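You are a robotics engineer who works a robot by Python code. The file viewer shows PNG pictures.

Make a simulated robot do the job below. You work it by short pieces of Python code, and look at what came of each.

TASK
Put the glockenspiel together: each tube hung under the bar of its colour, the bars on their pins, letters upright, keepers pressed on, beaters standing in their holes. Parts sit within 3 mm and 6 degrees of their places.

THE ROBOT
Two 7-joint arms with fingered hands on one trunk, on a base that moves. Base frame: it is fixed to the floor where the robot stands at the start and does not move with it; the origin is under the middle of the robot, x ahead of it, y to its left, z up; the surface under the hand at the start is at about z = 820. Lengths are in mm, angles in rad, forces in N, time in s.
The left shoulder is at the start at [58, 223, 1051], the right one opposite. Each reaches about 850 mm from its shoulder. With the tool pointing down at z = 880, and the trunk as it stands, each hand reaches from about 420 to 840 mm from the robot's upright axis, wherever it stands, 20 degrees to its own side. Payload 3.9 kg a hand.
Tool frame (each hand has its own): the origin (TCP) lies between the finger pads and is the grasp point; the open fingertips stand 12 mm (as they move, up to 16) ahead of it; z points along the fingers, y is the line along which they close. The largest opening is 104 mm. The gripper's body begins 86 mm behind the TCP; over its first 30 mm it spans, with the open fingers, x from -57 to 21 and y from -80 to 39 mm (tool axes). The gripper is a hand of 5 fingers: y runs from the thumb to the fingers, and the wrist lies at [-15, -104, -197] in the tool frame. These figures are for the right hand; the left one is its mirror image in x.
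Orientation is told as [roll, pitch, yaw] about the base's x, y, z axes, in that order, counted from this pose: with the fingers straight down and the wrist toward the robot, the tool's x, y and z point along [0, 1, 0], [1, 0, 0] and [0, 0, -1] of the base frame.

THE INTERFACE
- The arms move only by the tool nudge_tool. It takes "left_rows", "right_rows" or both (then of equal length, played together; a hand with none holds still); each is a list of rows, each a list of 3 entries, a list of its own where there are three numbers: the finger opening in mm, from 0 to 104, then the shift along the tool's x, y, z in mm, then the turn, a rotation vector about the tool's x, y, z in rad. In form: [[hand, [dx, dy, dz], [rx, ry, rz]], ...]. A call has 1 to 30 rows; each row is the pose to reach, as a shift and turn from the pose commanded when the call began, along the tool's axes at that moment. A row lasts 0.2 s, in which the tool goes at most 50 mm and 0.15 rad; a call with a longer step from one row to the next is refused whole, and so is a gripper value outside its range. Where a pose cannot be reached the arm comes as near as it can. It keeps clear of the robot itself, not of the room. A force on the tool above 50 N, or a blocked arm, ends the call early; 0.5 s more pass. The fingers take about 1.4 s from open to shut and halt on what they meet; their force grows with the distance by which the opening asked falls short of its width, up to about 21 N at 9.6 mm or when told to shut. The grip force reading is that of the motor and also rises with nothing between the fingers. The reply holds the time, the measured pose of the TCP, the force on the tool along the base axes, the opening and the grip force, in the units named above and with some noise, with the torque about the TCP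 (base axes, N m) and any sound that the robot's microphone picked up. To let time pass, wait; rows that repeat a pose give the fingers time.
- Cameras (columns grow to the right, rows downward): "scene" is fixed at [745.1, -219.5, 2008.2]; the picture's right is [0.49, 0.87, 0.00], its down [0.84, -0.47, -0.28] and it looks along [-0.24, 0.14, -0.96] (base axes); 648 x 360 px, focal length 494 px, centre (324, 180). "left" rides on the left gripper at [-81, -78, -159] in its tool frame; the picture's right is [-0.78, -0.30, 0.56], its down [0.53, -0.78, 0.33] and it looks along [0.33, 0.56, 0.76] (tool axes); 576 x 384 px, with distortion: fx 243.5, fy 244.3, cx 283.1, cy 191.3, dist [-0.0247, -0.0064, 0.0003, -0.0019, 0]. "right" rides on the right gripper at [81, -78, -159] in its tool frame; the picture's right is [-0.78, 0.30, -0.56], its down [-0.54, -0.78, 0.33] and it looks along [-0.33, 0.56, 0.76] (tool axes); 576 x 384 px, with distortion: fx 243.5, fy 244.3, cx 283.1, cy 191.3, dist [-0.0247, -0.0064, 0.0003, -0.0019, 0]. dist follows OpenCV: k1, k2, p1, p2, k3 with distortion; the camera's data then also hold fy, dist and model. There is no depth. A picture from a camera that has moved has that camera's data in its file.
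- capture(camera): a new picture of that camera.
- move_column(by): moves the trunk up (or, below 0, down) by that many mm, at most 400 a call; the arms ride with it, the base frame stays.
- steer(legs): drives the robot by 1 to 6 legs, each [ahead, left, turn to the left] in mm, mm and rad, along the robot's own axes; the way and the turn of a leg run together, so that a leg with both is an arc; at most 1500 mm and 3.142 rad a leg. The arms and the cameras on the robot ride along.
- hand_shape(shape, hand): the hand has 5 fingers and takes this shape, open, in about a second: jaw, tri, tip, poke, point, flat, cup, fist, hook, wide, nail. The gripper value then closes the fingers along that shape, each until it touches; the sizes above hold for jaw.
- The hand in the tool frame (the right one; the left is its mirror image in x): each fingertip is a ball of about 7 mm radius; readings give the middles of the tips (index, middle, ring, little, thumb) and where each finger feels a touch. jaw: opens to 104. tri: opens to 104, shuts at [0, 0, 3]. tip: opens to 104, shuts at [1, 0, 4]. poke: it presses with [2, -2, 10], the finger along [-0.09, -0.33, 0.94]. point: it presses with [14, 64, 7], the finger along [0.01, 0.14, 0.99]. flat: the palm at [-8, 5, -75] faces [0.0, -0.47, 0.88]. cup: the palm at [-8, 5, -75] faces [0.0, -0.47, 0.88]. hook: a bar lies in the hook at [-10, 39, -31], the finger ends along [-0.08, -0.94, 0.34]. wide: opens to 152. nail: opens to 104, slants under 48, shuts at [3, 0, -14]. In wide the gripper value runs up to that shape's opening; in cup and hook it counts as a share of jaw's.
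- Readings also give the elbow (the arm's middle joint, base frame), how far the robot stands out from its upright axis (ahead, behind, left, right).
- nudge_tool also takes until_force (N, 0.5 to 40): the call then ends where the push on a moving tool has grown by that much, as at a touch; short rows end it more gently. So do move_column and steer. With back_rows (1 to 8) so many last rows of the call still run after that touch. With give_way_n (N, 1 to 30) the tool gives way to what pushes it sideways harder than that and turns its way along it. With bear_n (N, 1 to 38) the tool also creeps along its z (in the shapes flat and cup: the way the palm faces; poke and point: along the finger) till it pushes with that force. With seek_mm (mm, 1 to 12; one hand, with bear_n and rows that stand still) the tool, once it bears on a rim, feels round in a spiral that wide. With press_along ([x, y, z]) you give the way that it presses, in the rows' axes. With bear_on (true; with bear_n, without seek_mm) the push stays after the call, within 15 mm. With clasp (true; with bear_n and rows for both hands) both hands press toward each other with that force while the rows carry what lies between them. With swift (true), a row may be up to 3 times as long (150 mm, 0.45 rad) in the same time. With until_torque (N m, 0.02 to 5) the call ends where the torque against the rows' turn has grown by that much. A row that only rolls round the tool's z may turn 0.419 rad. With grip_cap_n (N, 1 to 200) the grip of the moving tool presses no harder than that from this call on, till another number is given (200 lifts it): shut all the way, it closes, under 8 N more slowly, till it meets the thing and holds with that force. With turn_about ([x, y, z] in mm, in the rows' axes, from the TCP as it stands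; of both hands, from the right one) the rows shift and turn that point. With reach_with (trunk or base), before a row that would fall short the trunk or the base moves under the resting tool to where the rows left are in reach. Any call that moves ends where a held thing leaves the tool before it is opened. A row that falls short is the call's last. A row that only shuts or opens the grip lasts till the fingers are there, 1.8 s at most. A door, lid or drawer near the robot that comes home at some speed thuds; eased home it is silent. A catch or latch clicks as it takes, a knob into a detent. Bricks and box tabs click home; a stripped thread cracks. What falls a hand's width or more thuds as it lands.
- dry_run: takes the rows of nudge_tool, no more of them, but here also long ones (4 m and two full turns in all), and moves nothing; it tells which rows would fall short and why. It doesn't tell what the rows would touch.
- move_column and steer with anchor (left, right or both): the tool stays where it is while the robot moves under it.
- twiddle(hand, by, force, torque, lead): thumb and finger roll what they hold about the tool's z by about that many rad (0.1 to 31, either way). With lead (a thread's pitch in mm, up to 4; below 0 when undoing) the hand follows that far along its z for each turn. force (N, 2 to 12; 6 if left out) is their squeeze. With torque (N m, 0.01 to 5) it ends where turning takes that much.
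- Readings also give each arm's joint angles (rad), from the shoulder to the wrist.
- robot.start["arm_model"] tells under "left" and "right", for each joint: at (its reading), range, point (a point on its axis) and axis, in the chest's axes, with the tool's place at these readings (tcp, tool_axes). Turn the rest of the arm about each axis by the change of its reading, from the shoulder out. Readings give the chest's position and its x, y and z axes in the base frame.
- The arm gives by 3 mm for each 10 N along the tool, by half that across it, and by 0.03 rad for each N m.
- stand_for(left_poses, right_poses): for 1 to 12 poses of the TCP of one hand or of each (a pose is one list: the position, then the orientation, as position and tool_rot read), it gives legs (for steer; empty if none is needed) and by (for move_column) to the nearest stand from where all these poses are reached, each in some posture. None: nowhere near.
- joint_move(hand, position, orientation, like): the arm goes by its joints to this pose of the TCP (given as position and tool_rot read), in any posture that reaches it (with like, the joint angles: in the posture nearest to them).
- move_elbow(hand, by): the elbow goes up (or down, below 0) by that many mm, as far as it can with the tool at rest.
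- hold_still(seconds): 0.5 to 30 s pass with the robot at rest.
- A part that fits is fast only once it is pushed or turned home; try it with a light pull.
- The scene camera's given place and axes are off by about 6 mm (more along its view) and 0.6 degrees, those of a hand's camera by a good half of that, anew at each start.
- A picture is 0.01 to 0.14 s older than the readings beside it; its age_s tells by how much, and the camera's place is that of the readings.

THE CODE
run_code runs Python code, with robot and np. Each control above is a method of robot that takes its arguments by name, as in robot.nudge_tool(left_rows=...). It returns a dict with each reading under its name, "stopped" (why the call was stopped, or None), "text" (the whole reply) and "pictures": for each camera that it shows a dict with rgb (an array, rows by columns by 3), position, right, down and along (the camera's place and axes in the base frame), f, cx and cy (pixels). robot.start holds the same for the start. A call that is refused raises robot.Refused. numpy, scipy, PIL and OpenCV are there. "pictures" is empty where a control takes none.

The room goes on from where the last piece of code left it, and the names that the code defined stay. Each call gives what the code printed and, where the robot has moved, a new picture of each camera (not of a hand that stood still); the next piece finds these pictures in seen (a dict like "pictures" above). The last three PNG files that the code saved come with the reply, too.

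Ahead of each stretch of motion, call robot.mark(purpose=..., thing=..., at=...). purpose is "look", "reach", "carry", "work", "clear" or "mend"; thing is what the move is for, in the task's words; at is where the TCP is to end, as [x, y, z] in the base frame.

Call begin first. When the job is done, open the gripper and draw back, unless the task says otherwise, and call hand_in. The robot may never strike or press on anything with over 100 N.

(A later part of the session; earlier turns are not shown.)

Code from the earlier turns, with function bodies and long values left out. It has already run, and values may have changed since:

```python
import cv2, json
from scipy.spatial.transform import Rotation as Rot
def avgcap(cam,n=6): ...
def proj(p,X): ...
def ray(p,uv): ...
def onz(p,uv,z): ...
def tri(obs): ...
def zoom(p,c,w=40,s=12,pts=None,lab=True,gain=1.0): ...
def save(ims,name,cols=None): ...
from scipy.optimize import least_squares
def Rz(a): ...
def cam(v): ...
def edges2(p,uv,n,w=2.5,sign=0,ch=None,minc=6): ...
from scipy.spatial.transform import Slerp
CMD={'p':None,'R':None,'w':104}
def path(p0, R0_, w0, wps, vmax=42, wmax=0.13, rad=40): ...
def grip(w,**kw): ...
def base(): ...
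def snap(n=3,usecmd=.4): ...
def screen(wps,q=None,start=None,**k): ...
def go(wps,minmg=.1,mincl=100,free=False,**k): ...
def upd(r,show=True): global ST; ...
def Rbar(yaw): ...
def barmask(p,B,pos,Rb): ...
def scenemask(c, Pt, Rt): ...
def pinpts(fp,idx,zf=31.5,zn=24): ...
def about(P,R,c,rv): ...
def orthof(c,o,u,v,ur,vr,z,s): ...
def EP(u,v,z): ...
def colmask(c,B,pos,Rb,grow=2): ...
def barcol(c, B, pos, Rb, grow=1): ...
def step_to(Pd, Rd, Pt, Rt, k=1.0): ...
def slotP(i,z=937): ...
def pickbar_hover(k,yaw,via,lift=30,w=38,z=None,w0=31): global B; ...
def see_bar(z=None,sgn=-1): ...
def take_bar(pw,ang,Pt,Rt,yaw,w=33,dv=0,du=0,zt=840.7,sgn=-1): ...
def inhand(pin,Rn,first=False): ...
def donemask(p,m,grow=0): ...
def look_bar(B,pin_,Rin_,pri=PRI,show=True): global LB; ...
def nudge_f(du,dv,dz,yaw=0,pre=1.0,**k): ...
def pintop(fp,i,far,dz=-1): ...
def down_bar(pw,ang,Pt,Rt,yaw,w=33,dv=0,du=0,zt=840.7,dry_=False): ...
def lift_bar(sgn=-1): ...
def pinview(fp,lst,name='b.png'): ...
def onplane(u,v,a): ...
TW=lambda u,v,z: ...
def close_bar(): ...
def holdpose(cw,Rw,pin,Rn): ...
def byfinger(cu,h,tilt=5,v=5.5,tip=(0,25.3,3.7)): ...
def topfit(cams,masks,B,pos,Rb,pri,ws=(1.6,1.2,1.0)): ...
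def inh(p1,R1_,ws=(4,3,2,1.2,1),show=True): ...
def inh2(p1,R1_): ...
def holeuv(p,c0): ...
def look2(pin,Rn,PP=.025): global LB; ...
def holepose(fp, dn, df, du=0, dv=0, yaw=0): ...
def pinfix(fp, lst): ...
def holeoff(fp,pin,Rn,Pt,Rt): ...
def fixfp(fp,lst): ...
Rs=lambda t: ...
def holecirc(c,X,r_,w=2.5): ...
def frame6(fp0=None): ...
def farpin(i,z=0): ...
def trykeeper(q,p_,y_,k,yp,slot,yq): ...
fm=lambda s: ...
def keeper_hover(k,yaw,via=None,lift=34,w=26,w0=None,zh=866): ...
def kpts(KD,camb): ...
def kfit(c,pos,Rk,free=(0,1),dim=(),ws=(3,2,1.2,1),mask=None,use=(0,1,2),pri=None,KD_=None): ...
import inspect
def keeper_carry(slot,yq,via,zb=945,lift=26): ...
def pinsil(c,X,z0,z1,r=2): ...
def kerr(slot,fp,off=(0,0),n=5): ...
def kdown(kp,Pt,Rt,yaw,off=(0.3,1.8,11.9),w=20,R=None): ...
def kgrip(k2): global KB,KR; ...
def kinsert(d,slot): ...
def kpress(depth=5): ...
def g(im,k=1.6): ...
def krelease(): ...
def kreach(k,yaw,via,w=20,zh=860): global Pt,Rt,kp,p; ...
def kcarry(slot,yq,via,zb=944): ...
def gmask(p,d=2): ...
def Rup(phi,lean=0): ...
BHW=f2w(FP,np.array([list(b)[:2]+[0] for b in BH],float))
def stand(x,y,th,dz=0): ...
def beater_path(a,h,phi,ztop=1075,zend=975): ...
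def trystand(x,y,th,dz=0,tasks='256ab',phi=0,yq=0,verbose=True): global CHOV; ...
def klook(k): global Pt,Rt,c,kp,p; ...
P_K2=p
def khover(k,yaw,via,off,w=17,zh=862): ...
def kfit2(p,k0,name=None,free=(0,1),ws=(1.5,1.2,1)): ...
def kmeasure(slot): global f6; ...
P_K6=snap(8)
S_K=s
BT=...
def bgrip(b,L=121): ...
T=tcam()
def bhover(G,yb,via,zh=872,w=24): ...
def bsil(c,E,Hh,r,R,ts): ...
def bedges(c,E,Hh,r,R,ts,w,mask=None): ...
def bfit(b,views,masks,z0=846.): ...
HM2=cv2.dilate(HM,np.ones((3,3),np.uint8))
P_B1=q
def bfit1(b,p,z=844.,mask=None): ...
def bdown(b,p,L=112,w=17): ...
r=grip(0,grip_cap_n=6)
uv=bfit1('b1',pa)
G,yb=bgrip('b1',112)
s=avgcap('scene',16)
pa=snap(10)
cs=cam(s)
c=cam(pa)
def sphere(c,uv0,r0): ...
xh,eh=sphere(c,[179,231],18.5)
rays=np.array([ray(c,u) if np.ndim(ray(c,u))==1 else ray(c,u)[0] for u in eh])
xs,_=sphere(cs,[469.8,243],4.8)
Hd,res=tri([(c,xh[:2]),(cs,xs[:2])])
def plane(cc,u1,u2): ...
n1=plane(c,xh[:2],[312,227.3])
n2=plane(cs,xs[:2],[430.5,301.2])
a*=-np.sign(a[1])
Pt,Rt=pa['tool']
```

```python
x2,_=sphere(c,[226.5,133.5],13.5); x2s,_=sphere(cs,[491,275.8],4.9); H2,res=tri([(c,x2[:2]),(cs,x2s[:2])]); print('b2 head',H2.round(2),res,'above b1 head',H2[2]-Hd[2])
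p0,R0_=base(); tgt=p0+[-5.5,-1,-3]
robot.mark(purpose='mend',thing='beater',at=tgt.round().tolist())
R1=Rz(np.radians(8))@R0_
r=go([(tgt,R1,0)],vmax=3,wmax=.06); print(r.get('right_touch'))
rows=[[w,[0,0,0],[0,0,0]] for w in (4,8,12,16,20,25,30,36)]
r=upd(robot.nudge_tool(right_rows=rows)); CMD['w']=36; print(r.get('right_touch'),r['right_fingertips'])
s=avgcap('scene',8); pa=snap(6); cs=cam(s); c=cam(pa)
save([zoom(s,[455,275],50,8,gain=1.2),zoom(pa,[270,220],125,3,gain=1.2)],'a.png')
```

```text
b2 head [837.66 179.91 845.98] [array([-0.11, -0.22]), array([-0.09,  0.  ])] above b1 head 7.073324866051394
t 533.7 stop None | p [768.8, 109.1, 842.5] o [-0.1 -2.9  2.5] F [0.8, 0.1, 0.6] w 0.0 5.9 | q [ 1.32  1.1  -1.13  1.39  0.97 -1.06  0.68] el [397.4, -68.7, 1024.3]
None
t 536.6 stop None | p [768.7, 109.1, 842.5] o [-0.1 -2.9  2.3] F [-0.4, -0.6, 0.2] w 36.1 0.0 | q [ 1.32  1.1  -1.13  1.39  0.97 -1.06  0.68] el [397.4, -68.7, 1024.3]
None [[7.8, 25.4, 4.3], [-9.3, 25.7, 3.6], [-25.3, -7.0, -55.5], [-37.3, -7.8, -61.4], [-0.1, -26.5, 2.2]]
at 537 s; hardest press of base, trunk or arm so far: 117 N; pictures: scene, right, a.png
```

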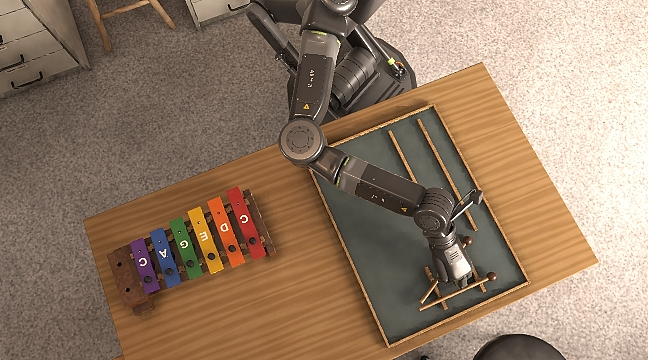

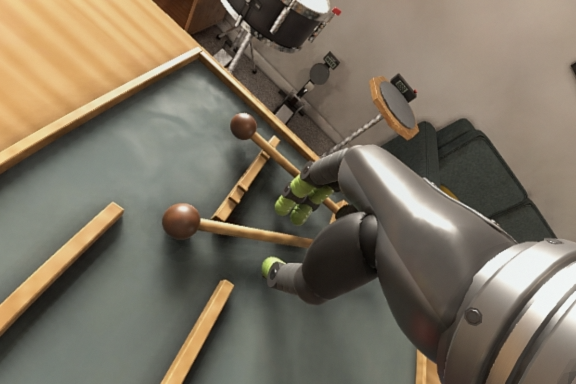

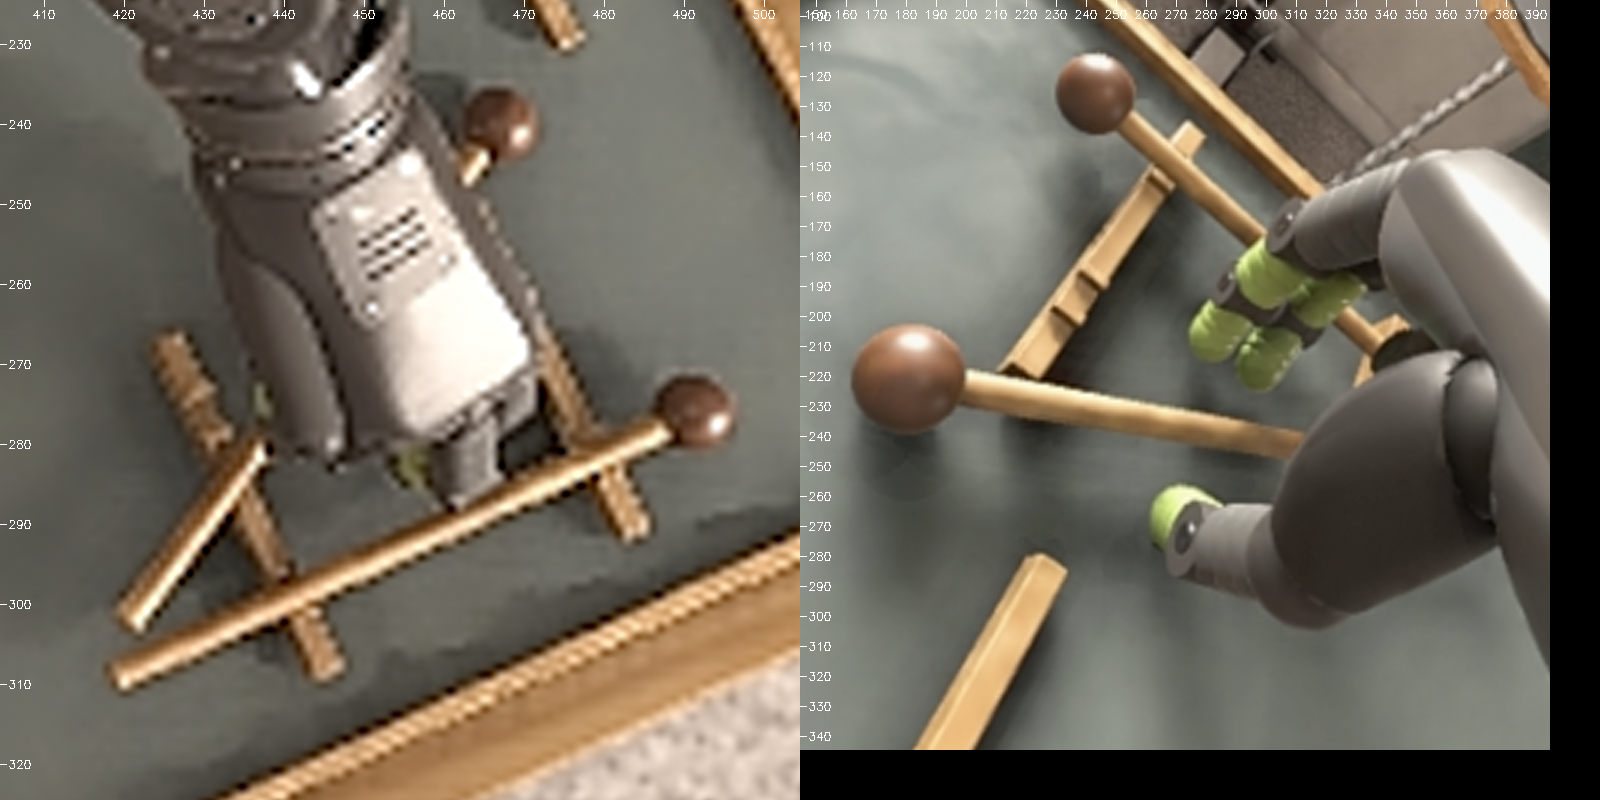

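```python
s=avgcap('scene',24); pa=snap(16); cs=cam(s); c=cam(pa); S_C=s; P_C=pa
def spts(c,Hh,R,an):
    d=Hh-c['position']; D=np.linalg.norm(d); d=d/D; e1=np.cross(d,c['down']); e1/=np.linalg.norm(e1); e2=np.cross(d,e1); m=np.outer(np.cos(an),e1)+np.outer(np.sin(an),e2)
    return Hh-d*R*R/D+m*R*np.sqrt(1-(R/D)**2),m
def sfit(views,H0,R=11.25,freeR=False,zfix=None,masks=None,ws=(2.5,1.5,1.2),ret=False):
    an=np.linspace(0,2*np.pi,48,endpoint=False); x=np.r_[H0,R]; fr=[0,1]+([2] if zfix is None else [])+([3] if freeR else [])
    if zfix is not None: x[2]=zfix
    for w in ws:
        obs=[]
        for i,c in enumerate(views):
            P,m=spts(c,x[:3],x[3],an); uv=proj(c,P); nn=proj(c,P+.1*m)-uv; nn/=np.linalg.norm(nn,axis=1,keepdims=True); e,_,ok=edges2(c,uv,nn,w,-1,[.707,-.707,0],1.2)
            if masks and masks[i] is not None: q=uv.round().astype(int); ok&=masks[i][q[:,1],q[:,0]]==0
            obs.append((e,nn,ok))
        def f(y):
            z=x.copy(); z[fr]=y; return np.concatenate([((proj(c,spts(c,z[:3],z[3],an)[0])-e)*nn).sum(1)[ok] for c,(e,nn,ok) in zip(views,obs)])
        sol=least_squares(f,x[fr],loss='soft_l1',f_scale=.15); x[fr]=sol.x
    print(x.round(2),round(np.median(abs(sol.fun)),2),[int(o[2].sum()) for o in obs]); return (x,obs) if ret else x
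h1=tri([(c,[181,221.5]),(cs,[467,240])])[0]; h2=tri([(c,[243,126]),(cs,[491,275.8])])[0]
for h in (h1,h2):
    sfit([c,cs],h); x,obs=sfit([c,cs],h,freeR=True,ret=True); sfit([c],h); sfit([c],h,R=11)
    if h is h1: o1=obs
print('earlier views of b2 head'); 
for v in (P_B1,P_K2,P_K6):
    try: sfit([cam(v),cs],h2,masks=[HM2,None])
    except Exception as e: print(e)
print('b1 head in notch'); 
for v in (P_B1,P_K6): sfit([cam(v),cam(S_K)],np.array([783,185,845.]),masks=[HM2,None]); sfit([cam(v)],np.array([783,185,845.]),masks=[HM2])
sfit([cam(P_B1),cam(P_K6)],np.array([783,185,845.]),masks=[HM2,HM2],freeR=True)
save([zoom(pa,[190,222],32,10,pts=o1[0][0][o1[0][2]],gain=1.4),zoom(s,[467,240],10,32,pts=o1[1][0][o1[1][2]])],'a.png')
```

```text
[739.29 178.54 840.46  11.25] 0.18 [45, 45]
[739.31 178.54 840.41  11.26] 0.18 [45, 45]
[739.08 178.52 840.89  11.25] 0.14 [45]
[737.72 178.71 844.37  11.  ] 0.14 [45]
[837.74 179.94 845.23  11.25] 0.21 [42, 45]
[837.7  179.96 845.28  11.22] 0.2 [42, 45]
[837.1  179.93 845.8   11.25] 0.15 [42]
[833.56 180.08 849.17  11.  ] 0.15 [42]
earlier views of b2 head
[837.3  179.14 845.09  11.25] 0.3 [44, 45]
[837.91 180.59 844.26  11.25] 0.23 [9, 46]
[842.65 199.83 788.41  11.25] 0.14 [0, 46]
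b1 head in notch
[782.36 184.62 845.25  11.25] 0.22 [43, 46]
[782.42 184.53 844.99  11.25] 0.14 [43]
[782.78 185.48 845.29  11.25] 0.14 [38, 47]
[782.75 185.5  845.29  11.25] 0.16 [37]
[782.7  184.45 844.28  11.32] 0.16 [43, 38]
at 537 s; hardest press of base, trunk or arm so far: 117 N; pictures: a.png
```

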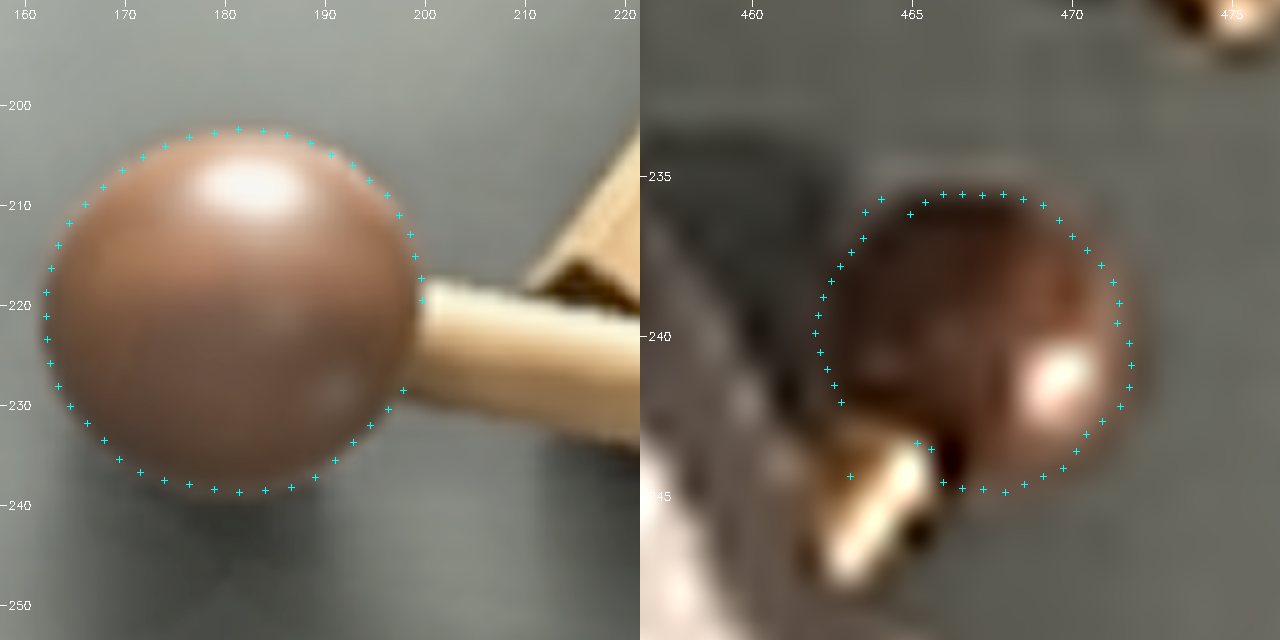

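```python
def bline(views,Hh,a0,ts,masks=None,ws=(2.5,1.5,1.2),L=191.):
    # direction of the shaft from the head's centre
    a=np.array(a0,float); a/=np.linalg.norm(a); e1=np.cross(a,[.3,.5,.81]); e1/=np.linalg.norm(e1); e2=np.cross(a,e1); x=np.zeros(2); A=lambda y:(a+y[0]*e1+y[1]*e2)/np.sqrt(1+y@y); n=2*len(ts)
    for w in ws:
        obs=[bedges(c,Hh+L*A(x),Hh,4,11.25,L-ts,w,None if masks is None else masks[i]) for i,c in enumerate(views)]
        f=lambda y:np.concatenate([(((proj(c,bsil(c,Hh+L*A(y),Hh,4,11.25,L-ts)[0])-e)*nn).sum(1))[:n][ok[:n]] for c,(e,nn,ok) in zip(views,obs)])
        sol=least_squares(f,x,loss='soft_l1',f_scale=.2); x=sol.x
    print('axis',A(x).round(4),round(np.median(abs(sol.fun)),2),[int(o[2][:n].sum()) for o in obs]); return A(x),[o[0][:n][o[2][:n]] for o in obs]
H1=np.array([739.2,178.5,840.6]); E1=onz(cs,[420.3,301.8],847.5)[0]; print(E1,np.linalg.norm(E1-H1))
a1,_=bline([c,cs],H1,E1-H1,np.r_[np.arange(16,100,4),np.arange(140,186,4)],masks=[HM2,None]); hd=np.degrees(np.arctan2(a1[1],a1[0])); print(hd,np.degrees(np.arcsin(a1[2])))
def Rhead(hd,rho,az=-100): return Rbar(hd-az)@Rot.from_euler('y',-np.radians(rho)).as_matrix()
def Rstand(at,phi):
    # tool orientation that points the shaft straight down, fingers heading phi
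    z=np.array([0,0,1.]); f=z-at*(at@z); f/=np.linalg.norm(f); Tm=np.array([at,f,np.cross(at,f)]).T
    d=np.array([0,0,-1.]); h=np.array([np.cos(np.radians(phi)),np.sin(np.radians(phi)),0]); return np.array([d,h,np.cross(d,h)]).T@Tm.T
def bpath(a,Ra,at,h,phi,ztop=1122,side=0):
    Rb=Rstand(at,phi); sl=Slerp([0,1],Rot.from_matrix([Ra,Rb])); top=np.r_[h[:2],ztop]; a1_=a+[0,0,40]; wp=[(a1_,Ra,0)]
    for s_,z,k in ((.12,960,.12),(.32,1060,.38),(.55,1135,.68),(.8,1165,.95)): wp.append((np.r_[(a1_+(top-a1_)*s_)[:2]+[side*np.sin(np.pi*s_),0],z],sl(k).as_matrix(),0))
    return wp+[(top+[0,0,35],Rb,0),(top,Rb,0)]
Ra=Rhead(hd,13); at=Ra.T@a1; print(at,proj(T,np.array([0,1,3])+191*at))
p0,R0_=base(); s1=screen([(p0+[0,0,35],R0_,30),(H1+[0,0,40],Ra,30),(H1+[0,0,3],Ra,30)]); print(fm(s1))
for phi in (-45,-30,-15,0,15):
    wp=bpath(H1+[0,0,3],Ra,at,BHW[0],phi); wp+=[(wp[-1][0]-[0,0,90],wp[-1][1],0)]; print(phi,'far',fm(screen(wp,q=s1['q'],start=(H1+[0,0,3],Ra))),end=' | ')
    H2=np.array([837.5,180,845.3]); Ra2=Rhead(-95.8,18); at2=Ra2.T@(Rz(np.radians(-95.8))[:,0]); s2=screen([(H2+[0,0,40],Ra2,30),(H2+[0,0,3],Ra2,30)],q=s1['q'],start=(H1+[0,0,40],Ra))
    wp=bpath(H2+[0,0,3],Ra2,at2,BHW[1],phi); wp+=[(wp[-1][0]-[0,0,90],wp[-1][1],0)]; print('near',fm(s2),fm(screen(wp,q=s2['q'],start=(H2+[0,0,3],Ra2))))
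```

```text
[806.27714603   4.1711992  847.5       ] 186.91571444730914
axis [ 0.366  -0.9305  0.0152] 0.13 [33, 26]
-68.52555964751936 0.8730671672881498
[-0.96483123 -0.17264948  0.19822423] [[382.91104831 345.38171474]]
186/191/0.89(j6)
-45 far 181/110/0.18(j7) | near 190/212/0.77(j6) 189/149/0.33(j2)
-30 far 181/129/0.38(j2) | near 190/212/0.77(j6) 189/180/0.24(j2)
-15 far 181/156/0.34(j2) | near 190/212/0.77(j6) 189/189/0.22(j2)
0 far 182/175/0.31(j2) | near 190/212/0.77(j6) 190/190/0.27(j2)
15 far 182/182/0.06(j4)X | near 190/212/0.77(j6) 190/190/0.09(j4)X
at 537 s; hardest press of base, trunk or arm so far: 117 N; pictures: none, as the robot has not moved
```

```python
HC=np.array([0,1.0,2.7])   # where the head's centre is to sit in the tool
Pd=H1-Ra@HC
robot.mark(purpose='mend',thing='beater',at=Pd.round().tolist())
p0,R0_=base(); sl=Slerp([0,1],Rot.from_matrix([R0_,Ra]))
wp=[(p0+[0,0,24],R0_,36),((p0+Pd)/2+[0,0,45],sl(.5).as_matrix(),32),(Pd+[0,0,32],Ra,30),(Pd+[0,0,24],Ra,30)]
r=go(wp,vmax=24,wmax=.11,rad=15,hold=2); print(r['right_fingertips'])
p=snap(6); c=cam(p); M=np.maximum(HM2,gmask(p)); Pt,Rt=p['tool']
def headmask(p):
    im=p['rgb'].astype(float); m=((im[...,1]-im[...,2])>.2*im[...,1])&(im[...,1]>im[...,0]*.98)&(im[...,1]>22); m[:170]=0; m[285:]=0; m[:,:250]=0; m[:,330:]=0
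    return cv2.dilate(cv2.morphologyEx(m.astype(np.uint8),cv2.MORPH_OPEN,np.ones((2,2),np.uint8)),np.ones((5,5),np.uint8))
x,obs=sfit([c],H1,masks=[headmask(p)],ret=True,ws=(3,2,1.2)); xz=sfit([c],H1,masks=[headmask(p)],zfix=840.6); print((x[:3]-Pt)@Rt)
save([zoom(p,proj(c,H1)[0],40,8,pts=obs[0][0][obs[0][2]],gain=1.3)],'a.png')
```

```text
t 538.7 stop None | p [739.6, 178.9, 867.1] o [-13.1  -3.   31.4] F [0.0, -0.7, -0.4] w 31.5 0.2 | q [ 1.41  1.07 -1.2   1.57  1.01 -1.07  0.3 ] el [405.9, -65.5, 1026.1]
[[8.0, 22.1, 4.6], [-8.6, 21.8, 4.6], [-25.3, -7.0, -55.5], [-37.3, -7.8, -61.4], [-0.1, -21.6, 2.8]]
[739.52 178.7  840.96  11.25] 0.17 [42]
[739.84 178.58 840.6   11.25] 0.18 [42]
[ 5.36580211 -0.44044243 25.67157119]
at 539 s; hardest press of base, trunk or arm so far: 117 N; pictures: scene, right, a.png
```

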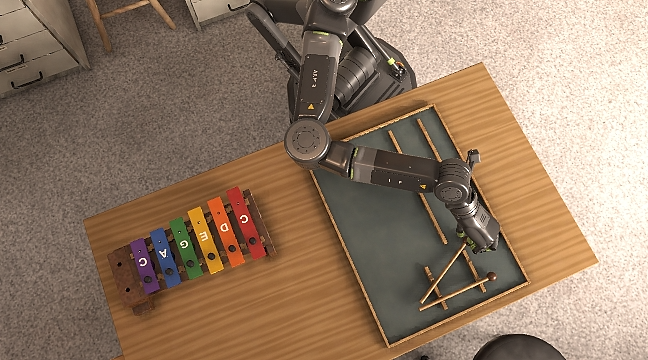

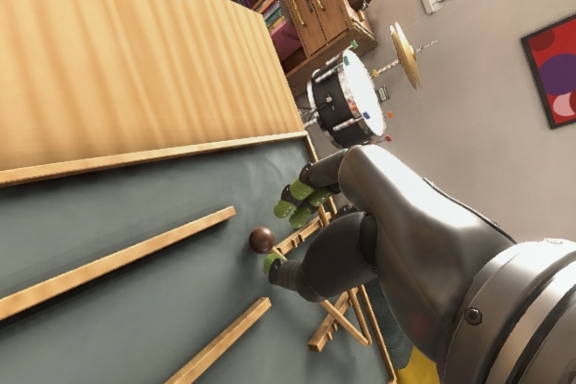

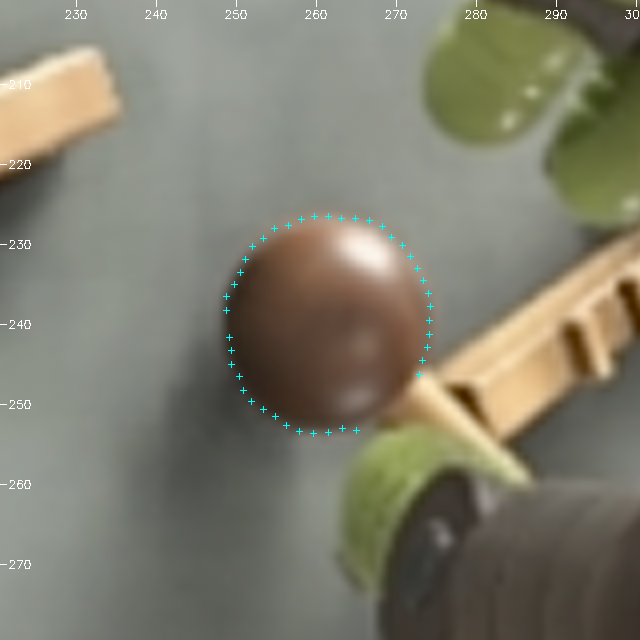

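```python
def hdown(Hw,Rd,p,w=30):
    Pd=Hw-Rd@HC; Pc,Rc=step_to(Pd,Rd,*p['tool']); h=base()[0][2]-Pc[2]
    r=go([(Pc+[0,0,h*.7],Rc,w),(Pc+[0,0,3],Rc,w),(Pc+[0,0,.8],Rc,w),(Pc,Rc,w)],vmax=8,rad=2,hold=2); print(r.get('right_touch'),r['right_fingertips'])
    return hlook(Hw)
def hlook(Hw,name='a.png'):
    p=snap(8); c=cam(p); Pt,Rt=p['tool']; M=headmask(p)
    x,obs=sfit([c],Hw,masks=[M],ret=True,ws=(3,2,1.2)); xz=sfit([c],Hw,masks=[M],zfix=Hw[2]); print('head in tool',((x[:3]-Pt)@Rt).round(2),((xz[:3]-Pt)@Rt).round(2))
    save([zoom(p,proj(c,Hw)[0],32,10,pts=obs[0][0][obs[0][2]],gain=1.3)],name); return p,(x[:3]-Pt)@Rt,(xz[:3]-Pt)@Rt
H1=np.array([739.65,178.65,840.8])
p,ha,hb=hdown(H1,Ra,p)
```

```text
t 540.2 stop None | p [739.1, 178.3, 841.2] o [-13.1  -3.   31.3] F [-0.4, -0.3, 0.3] w 31.9 0.0 | q [ 1.36  1.07 -1.21  1.56  0.98 -1.02  0.32] el [404.7, -63.7, 1019.9]
None [[6.6, 20.6, 4.2], [-8.6, 21.8, 4.6], [-25.3, -7.0, -55.5], [-37.3, -7.8, -61.4], [-0.1, -21.6, 2.8]]
[740.6  178.18 838.82  11.25] 0.24 [34]
[738.54 178.89 840.8   11.25] 0.34 [32]
head in tool [0.05 1.55 3.95] [1.22 0.26 1.58]
at 540 s; hardest press of base, trunk or arm so far: 117 N; pictures: scene, right, a.png
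```

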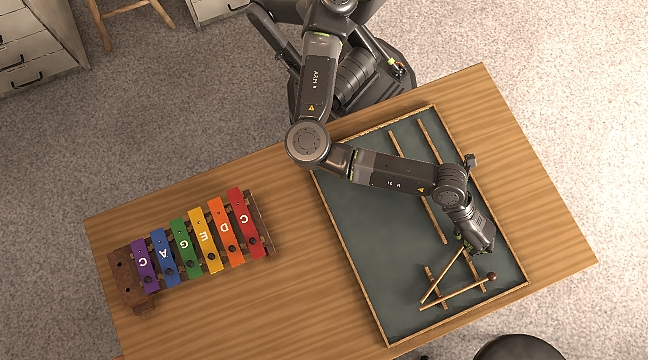

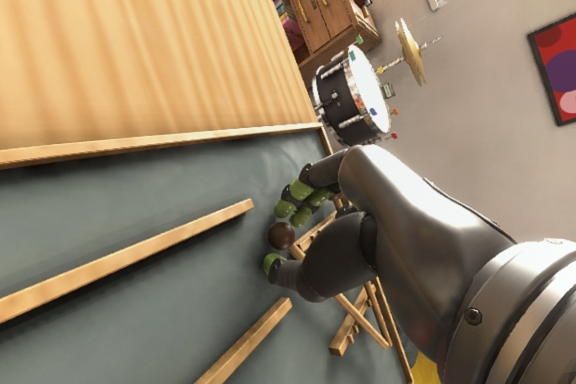

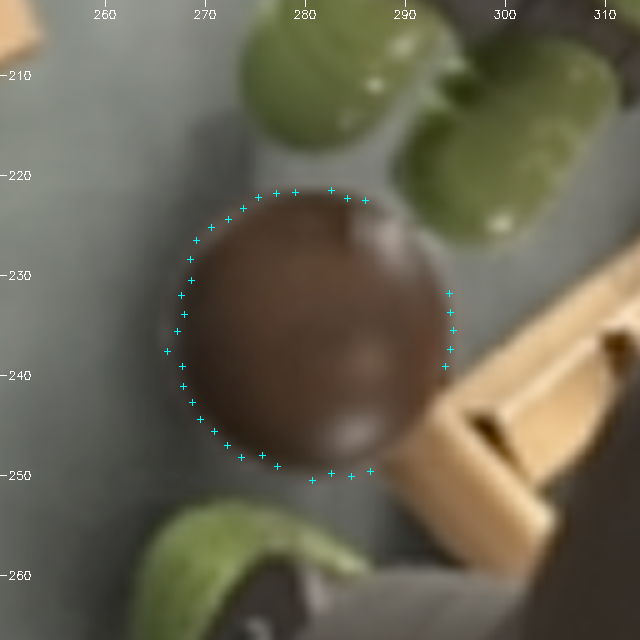

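```python
r=grip(0,grip_cap_n=6); print(r.get('right_touch'))
p,ha,hb=hlook(H1); P_G=p
```

```text
t 541.5 stop None | p [739.2, 178.3, 841.4] o [-13.1  -3.   31.3] F [-0.6, 0.6, 0.6] w 15.7 2.7 | q [ 1.36  1.07 -1.21  1.56  0.98 -1.02  0.32] el [404.7, -63.7, 1019.9]
   tips [[9.0, 13.3, 4.5], [-8.4, 11.6, 3.1], [-25.3, -7.0, -55.5], [-37.3, -7.8, -61.4], [0.4, -18.1, 2.8]]
[[6.2, 7.1, 4.4], None, None, None, [1.9, -10.5, 2.9]]
[721.26 185.68 858.88  11.25] 0.44 [8]
[737.28 178.15 840.8   11.25] 0.22 [8]
head in tool [ 11.49 -10.07 -19.91] [ 1.3  -1.24  1.51]
at 542 s; hardest press of base, trunk or arm so far: 117 N; pictures: scene, right, a.png
```

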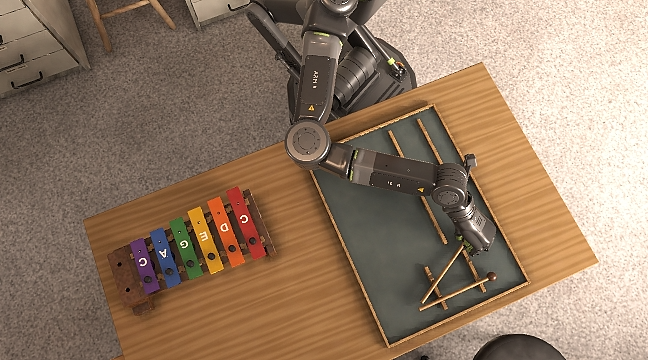

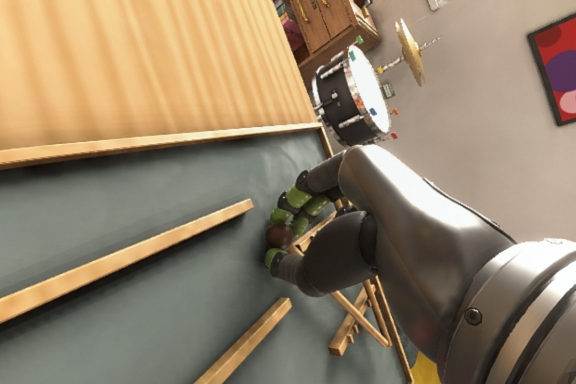

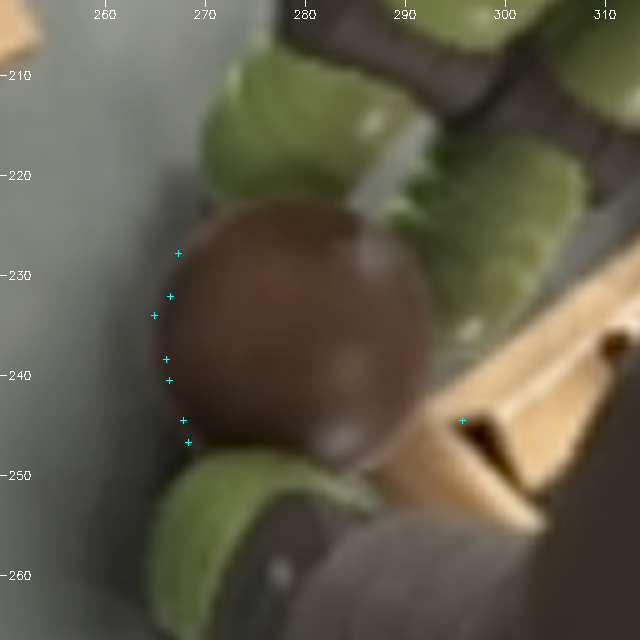

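```python
r=upd(robot.nudge_tool(right_rows=[[0,[0,0,0],[0,0,0]]]*2)); print(r.get('right_touch'),r['right_fingertips'])
pa=snap(4)
if sum(t is not None for t in r.get('right_touch',[]))>=3:
    robot.mark(purpose='carry',thing='beater',at=[469,-552,1100])
    p0,R0_=base(); r=go([(p0+[0,0,18],R0_,0)],vmax=7,hold=1); print(r.get('right_touch'),r['right_fingertips'])
pb=snap(6)
save([zoom(pa,[281,238],28,11,gain=1.5),zoom(pb,[281,238],28,11,gain=1.5),zoom(pa,[365,320],44,7,gain=1.2),zoom(pb,[365,320],44,7,gain=1.2)],'a.png',2)
```

```text
t 542.4 stop None | p [739.1, 178.4, 841.4] o [-13.1  -3.   31.3] F [-0.2, -1.0, -0.1] w 13.3 4.4 | q [ 1.36  1.07 -1.21  1.56  0.98 -1.02  0.32] el [404.7, -63.7, 1019.9]
[[7.2, 9.3, 3.7], [-4.7, 6.4, 3.3], None, None, [1.5, -11.0, 2.8]] [[8.1, 12.8, 4.7], [-9.1, 11.6, 4.3], [-25.3, -6.1, -62.7], [-36.5, -6.6, -68.3], [0.4, -18.1, 3.1]]
t 543.8 stop None | p [738.2, 180.2, 861.1] o [-13.   -3.   31.3] F [0.5, -0.6, 0.1] w 13.1 4.2 | q [ 1.4   1.07 -1.21  1.56  1.   -1.04  0.31] el [406.2, -62.7, 1034.2]
[[6.4, 8.8, 3.0], [-4.4, 5.2, 2.9], None, None, [1.2, -11.0, 2.9]] [[8.1, 12.8, 4.7], [-9.1, 11.6, 4.3], [-24.5, -5.6, -63.4], [-36.5, -6.6, -68.3], [0.4, -18.1, 3.1]]
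at 544 s; hardest press of base, trunk or arm so far: 117 N; pictures: scene, right, a.png
```

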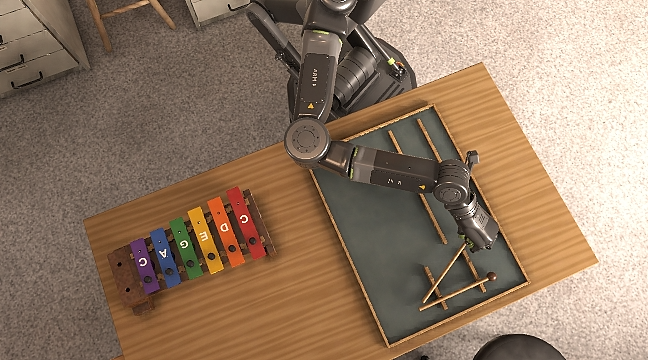

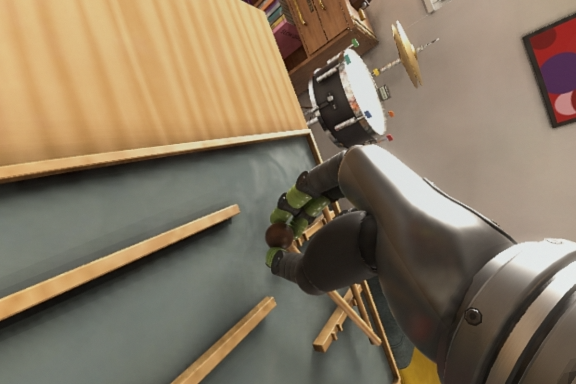

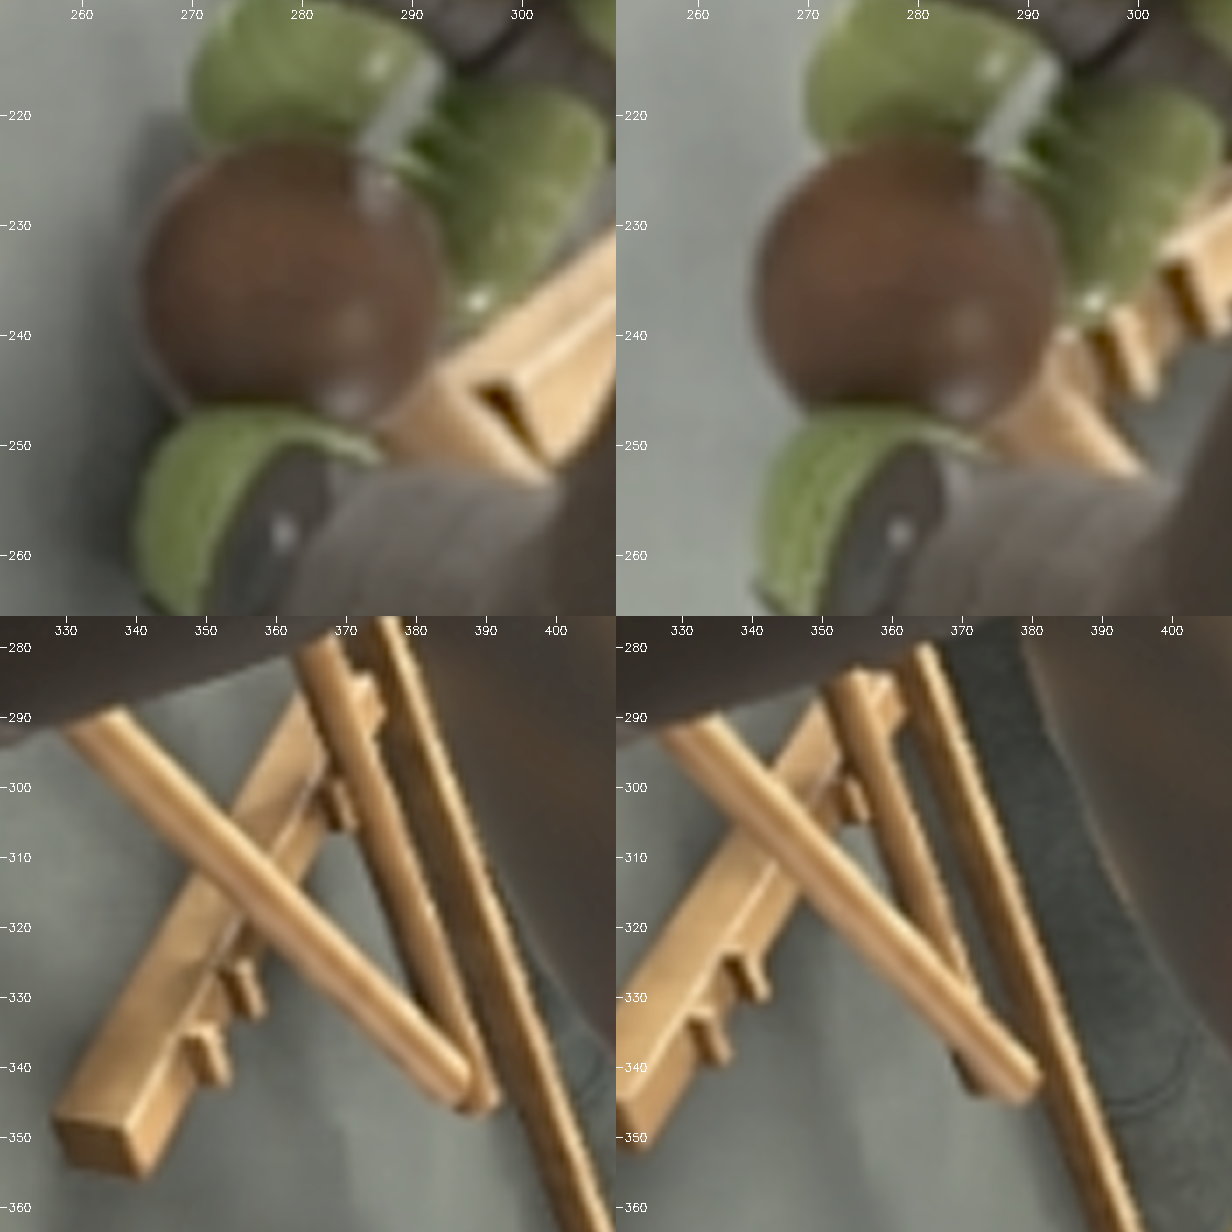

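```python
s=avgcap('scene',12); cs=cam(s); c=cam(pb); Pt,Rt=pb['tool']
def hfit_tool(p,h0=(1.0,-0.6,2.9)):
    # head centre in the tool, on the tips' plane
    c=cam(p); Pt,Rt=p['tool']; an=np.linspace(0,2*np.pi,48,endpoint=False); x=np.array(h0[:2]); X=lambda y:Pt+Rt@np.r_[y,h0[2]]
    for w in (2,1.2):
        P,m=spts(c,X(x),11.25,an); uv=proj(c,P); nn=proj(c,P+.1*m)-uv; nn/=np.linalg.norm(nn,axis=1,keepdims=True); e,_,ok=edges2(c,uv,nn,w,0,None,2)
        ok&=(uv[:,1]<245)&~((uv[:,0]>288)&(uv[:,1]>238))
        sol=least_squares(lambda y:((proj(c,spts(c,X(y),11.25,an)[0])-e)*nn).sum(1)[ok],x,loss='soft_l1',f_scale=.15); x=sol.x
    print('head in tool',x.round(2),round(np.median(abs(sol.fun)),2),ok.sum()); return np.r_[x,h0[2]]
HB=hfit_tool(pb); Hw=Pt+Rt@HB
E=tri([(c,[378,343]),(cs,[422.3,303])]); print(E,np.linalg.norm(E[0]-Hw))
aw,uvs=bline([c,cs],Hw,E[0]-Hw,np.r_[np.arange(20,184,4)],masks=[HM2,None],L=190.); at=Rt.T@aw; print(at,np.degrees(np.arcsin(aw[2])))
save([zoom(pb,[350,310],50,6,pts=uvs[0]),zoom(s,[445,272],40,8,pts=uvs[1])],'a.png')
def checkpath(wp,at,HB,sag=8,**k):
    p0,R0_=base(); pp=path(p0,R0_,0,wp,**k); a2=at+np.tan(np.radians(sag))*np.array([0,0,1.]); a2/=np.linalg.norm(a2)
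    for P,R,w in pp: print(P.round(),(P+R@(HB+190*at)).round(),(P+R@(HB+190*a2)).round())
at_p=at+np.tan(np.radians(2.5))*np.array([0,0,1.]); at_p/=np.linalg.norm(at_p)
p0,R0_=base(); wp=bpath(p0-[0,0,15],R0_,at_p,BHW[0]-np.r_[(Rstand(at_p,-25)@HB)[:2],0],-25,ztop=1120); print(fm(screen(wp,vmax=36,wmax=.11))); checkpath(wp,at,HB,vmax=36,wmax=.11)
```

```text
head in tool [ 1.87 -0.29] 0.22 29
(array([809.38811012,   4.29788891, 856.73018711]), [array([ 0.14, -1.01]), array([-0.44, -0.18])]) 189.717129066856
axis [ 0.3768 -0.9263 -0.0012] 0.21 [36, 66]
[-0.96307294 -0.16004744  0.21650709] -0.0662028821813173
183/183/0.39(j2)
[738. 176. 879.] [809.   1. 875.] [810.   4. 850.]
[730. 156. 903.] [792. -22. 895.] [795. -19. 871.]
[721. 131. 926.] [772. -50. 912.] [776. -45. 887.]
[711. 106. 947.] [753. -77. 926.] [758. -72. 902.]
[702.  82. 966.] [ 732. -103.  938.] [739. -97. 914.]
[693.  58. 983.] [ 712. -127.  946.] [ 720. -120.  923.]
[685.  34. 999.] [ 692. -149.  952.] [ 702. -141.  930.]
[ 676.   11. 1015.] [ 672. -169.  958.] [ 684. -162.  937.]
[ 667.  -12. 1031.] [ 654. -189.  964.] [ 667. -181.  944.]
[ 659.  -36. 1046.] [ 636. -207.  969.] [ 651. -199.  951.]
[ 650.  -59. 1060.] [ 619. -223.  972.] [ 636. -216.  955.]
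[ 641.  -82. 1072.] [ 604. -239.  974.] [ 622. -232.  958.]
[ 632. -106. 1083.] [ 589. -254.  973.] [ 609. -247.  959.]
[ 624. -129. 1093.] [ 576. -267.  973.] [ 597. -261.  960.]
[ 615. -152. 1103.] [ 565. -280.  974.] [ 586. -275.  962.]
[ 606. -176. 1114.] [ 554. -292.  975.] [ 576. -288.  964.]
[ 598. -199. 1124.] [ 545. -304.  976.] [ 568. -301.  967.]
[ 588. -224. 1133.] [ 536. -316.  977.] [ 560. -314.  969.]
[ 579. -250. 1139.] [ 529. -330.  976.] [ 553. -330.  969.]
[ 568. -278. 1144.] [ 522. -346.  974.] [ 546. -347.  969.]
[ 558. -307. 1149.] [ 516. -361.  973.] [ 541. -363.  969.]
[ 547. -335. 1153.] [ 511. -376.  973.] [ 536. -381.  970.]
[ 537. -363. 1158.] [ 508. -392.  974.] [ 532. -398.  972.]
[ 526. -392. 1162.] [ 506. -408.  975.] [ 530. -416.  974.]
[ 515. -422. 1163.] [ 500. -431.  975.] [ 524. -440.  975.]
[ 503. -454. 1162.] [ 491. -460.  973.] [ 514. -470.  973.]
[ 491. -487. 1159.] [ 481. -490.  971.] [ 504. -500.  971.]
[ 479. -518. 1157.] [ 472. -519.  968.] [ 495. -529.  968.]
[ 470. -542. 1146.] [ 466. -540.  957.] [ 488. -551.  958.]
[ 466. -551. 1130.] [ 462. -549.  942.] [ 485. -559.  942.]
[ 466. -551. 1120.] [ 462. -549.  931.] [ 485. -559.  932.]
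at 544 s; hardest press of base, trunk or arm so far: 117 N; pictures: a.png
```

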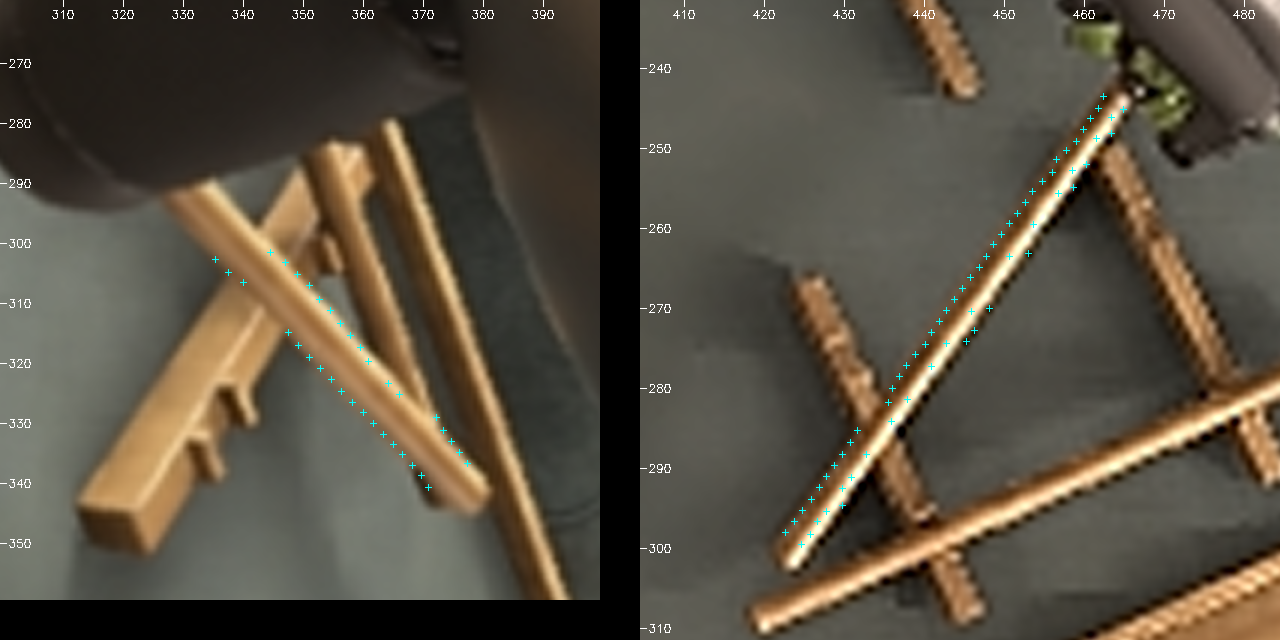

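```python
at_p=at+np.tan(np.radians(.5))*np.array([0,0,1.]); at_p/=np.linalg.norm(at_p)
p0,R0_=base(); Rb=Rstand(at_p,-25); wp=bpath(p0-[0,0,15],R0_,at_p,BHW[0]-np.r_[(Rb@HB)[:2],0],-25,ztop=1116); wp=wp[:-1]+[(wp[-1][0]+[0,0,6],Rb,0),wp[-1]]
print(len(path(p0,R0_,0,wp,vmax=40,wmax=.12)))
robot.mark(purpose='carry',thing='beater',at=wp[-1][0].round().tolist())
r=go(wp,vmax=40,wmax=.12,hold=1); print(r.get('right_touch'),r['right_fingertips'])
p=snap(8); s=avgcap('scene',12); cs=cam(s); c=cam(p); Pt,Rt=p['tool']
save([zoom(p,[281,238],28,11,gain=1.5),zoom(p,[375,340],44,7,gain=1.3),zoom(s,proj(cs,BHW[0])[0]-[15,0],44,7,gain=1.2)],'a.png',2)
```

```text
28
t 550.2 stop None | p [466.7, -553.2, 1116.6] o [  76.7   -9.2 -112.8] F [-0.1, 0.0, 0.9] w 14.0 4.5 | q [ 2.03  2.13 -1.37  1.19  0.42 -0.62  2.04] el [113.2, -190.6, 1029.0]
[[6.8, 8.7, 2.7], [-4.7, 5.8, 3.0], None, None, [2.0, -10.4, 1.5]] [[9.4, 14.2, 4.1], [-9.2, 10.1, 3.4], [-24.8, -5.2, -62.9], [-35.9, -6.3, -68.7], [0.3, -16.9, 3.2]]
at 550 s; hardest press of base, trunk or arm so far: 117 N; pictures: scene, right, a.png
```

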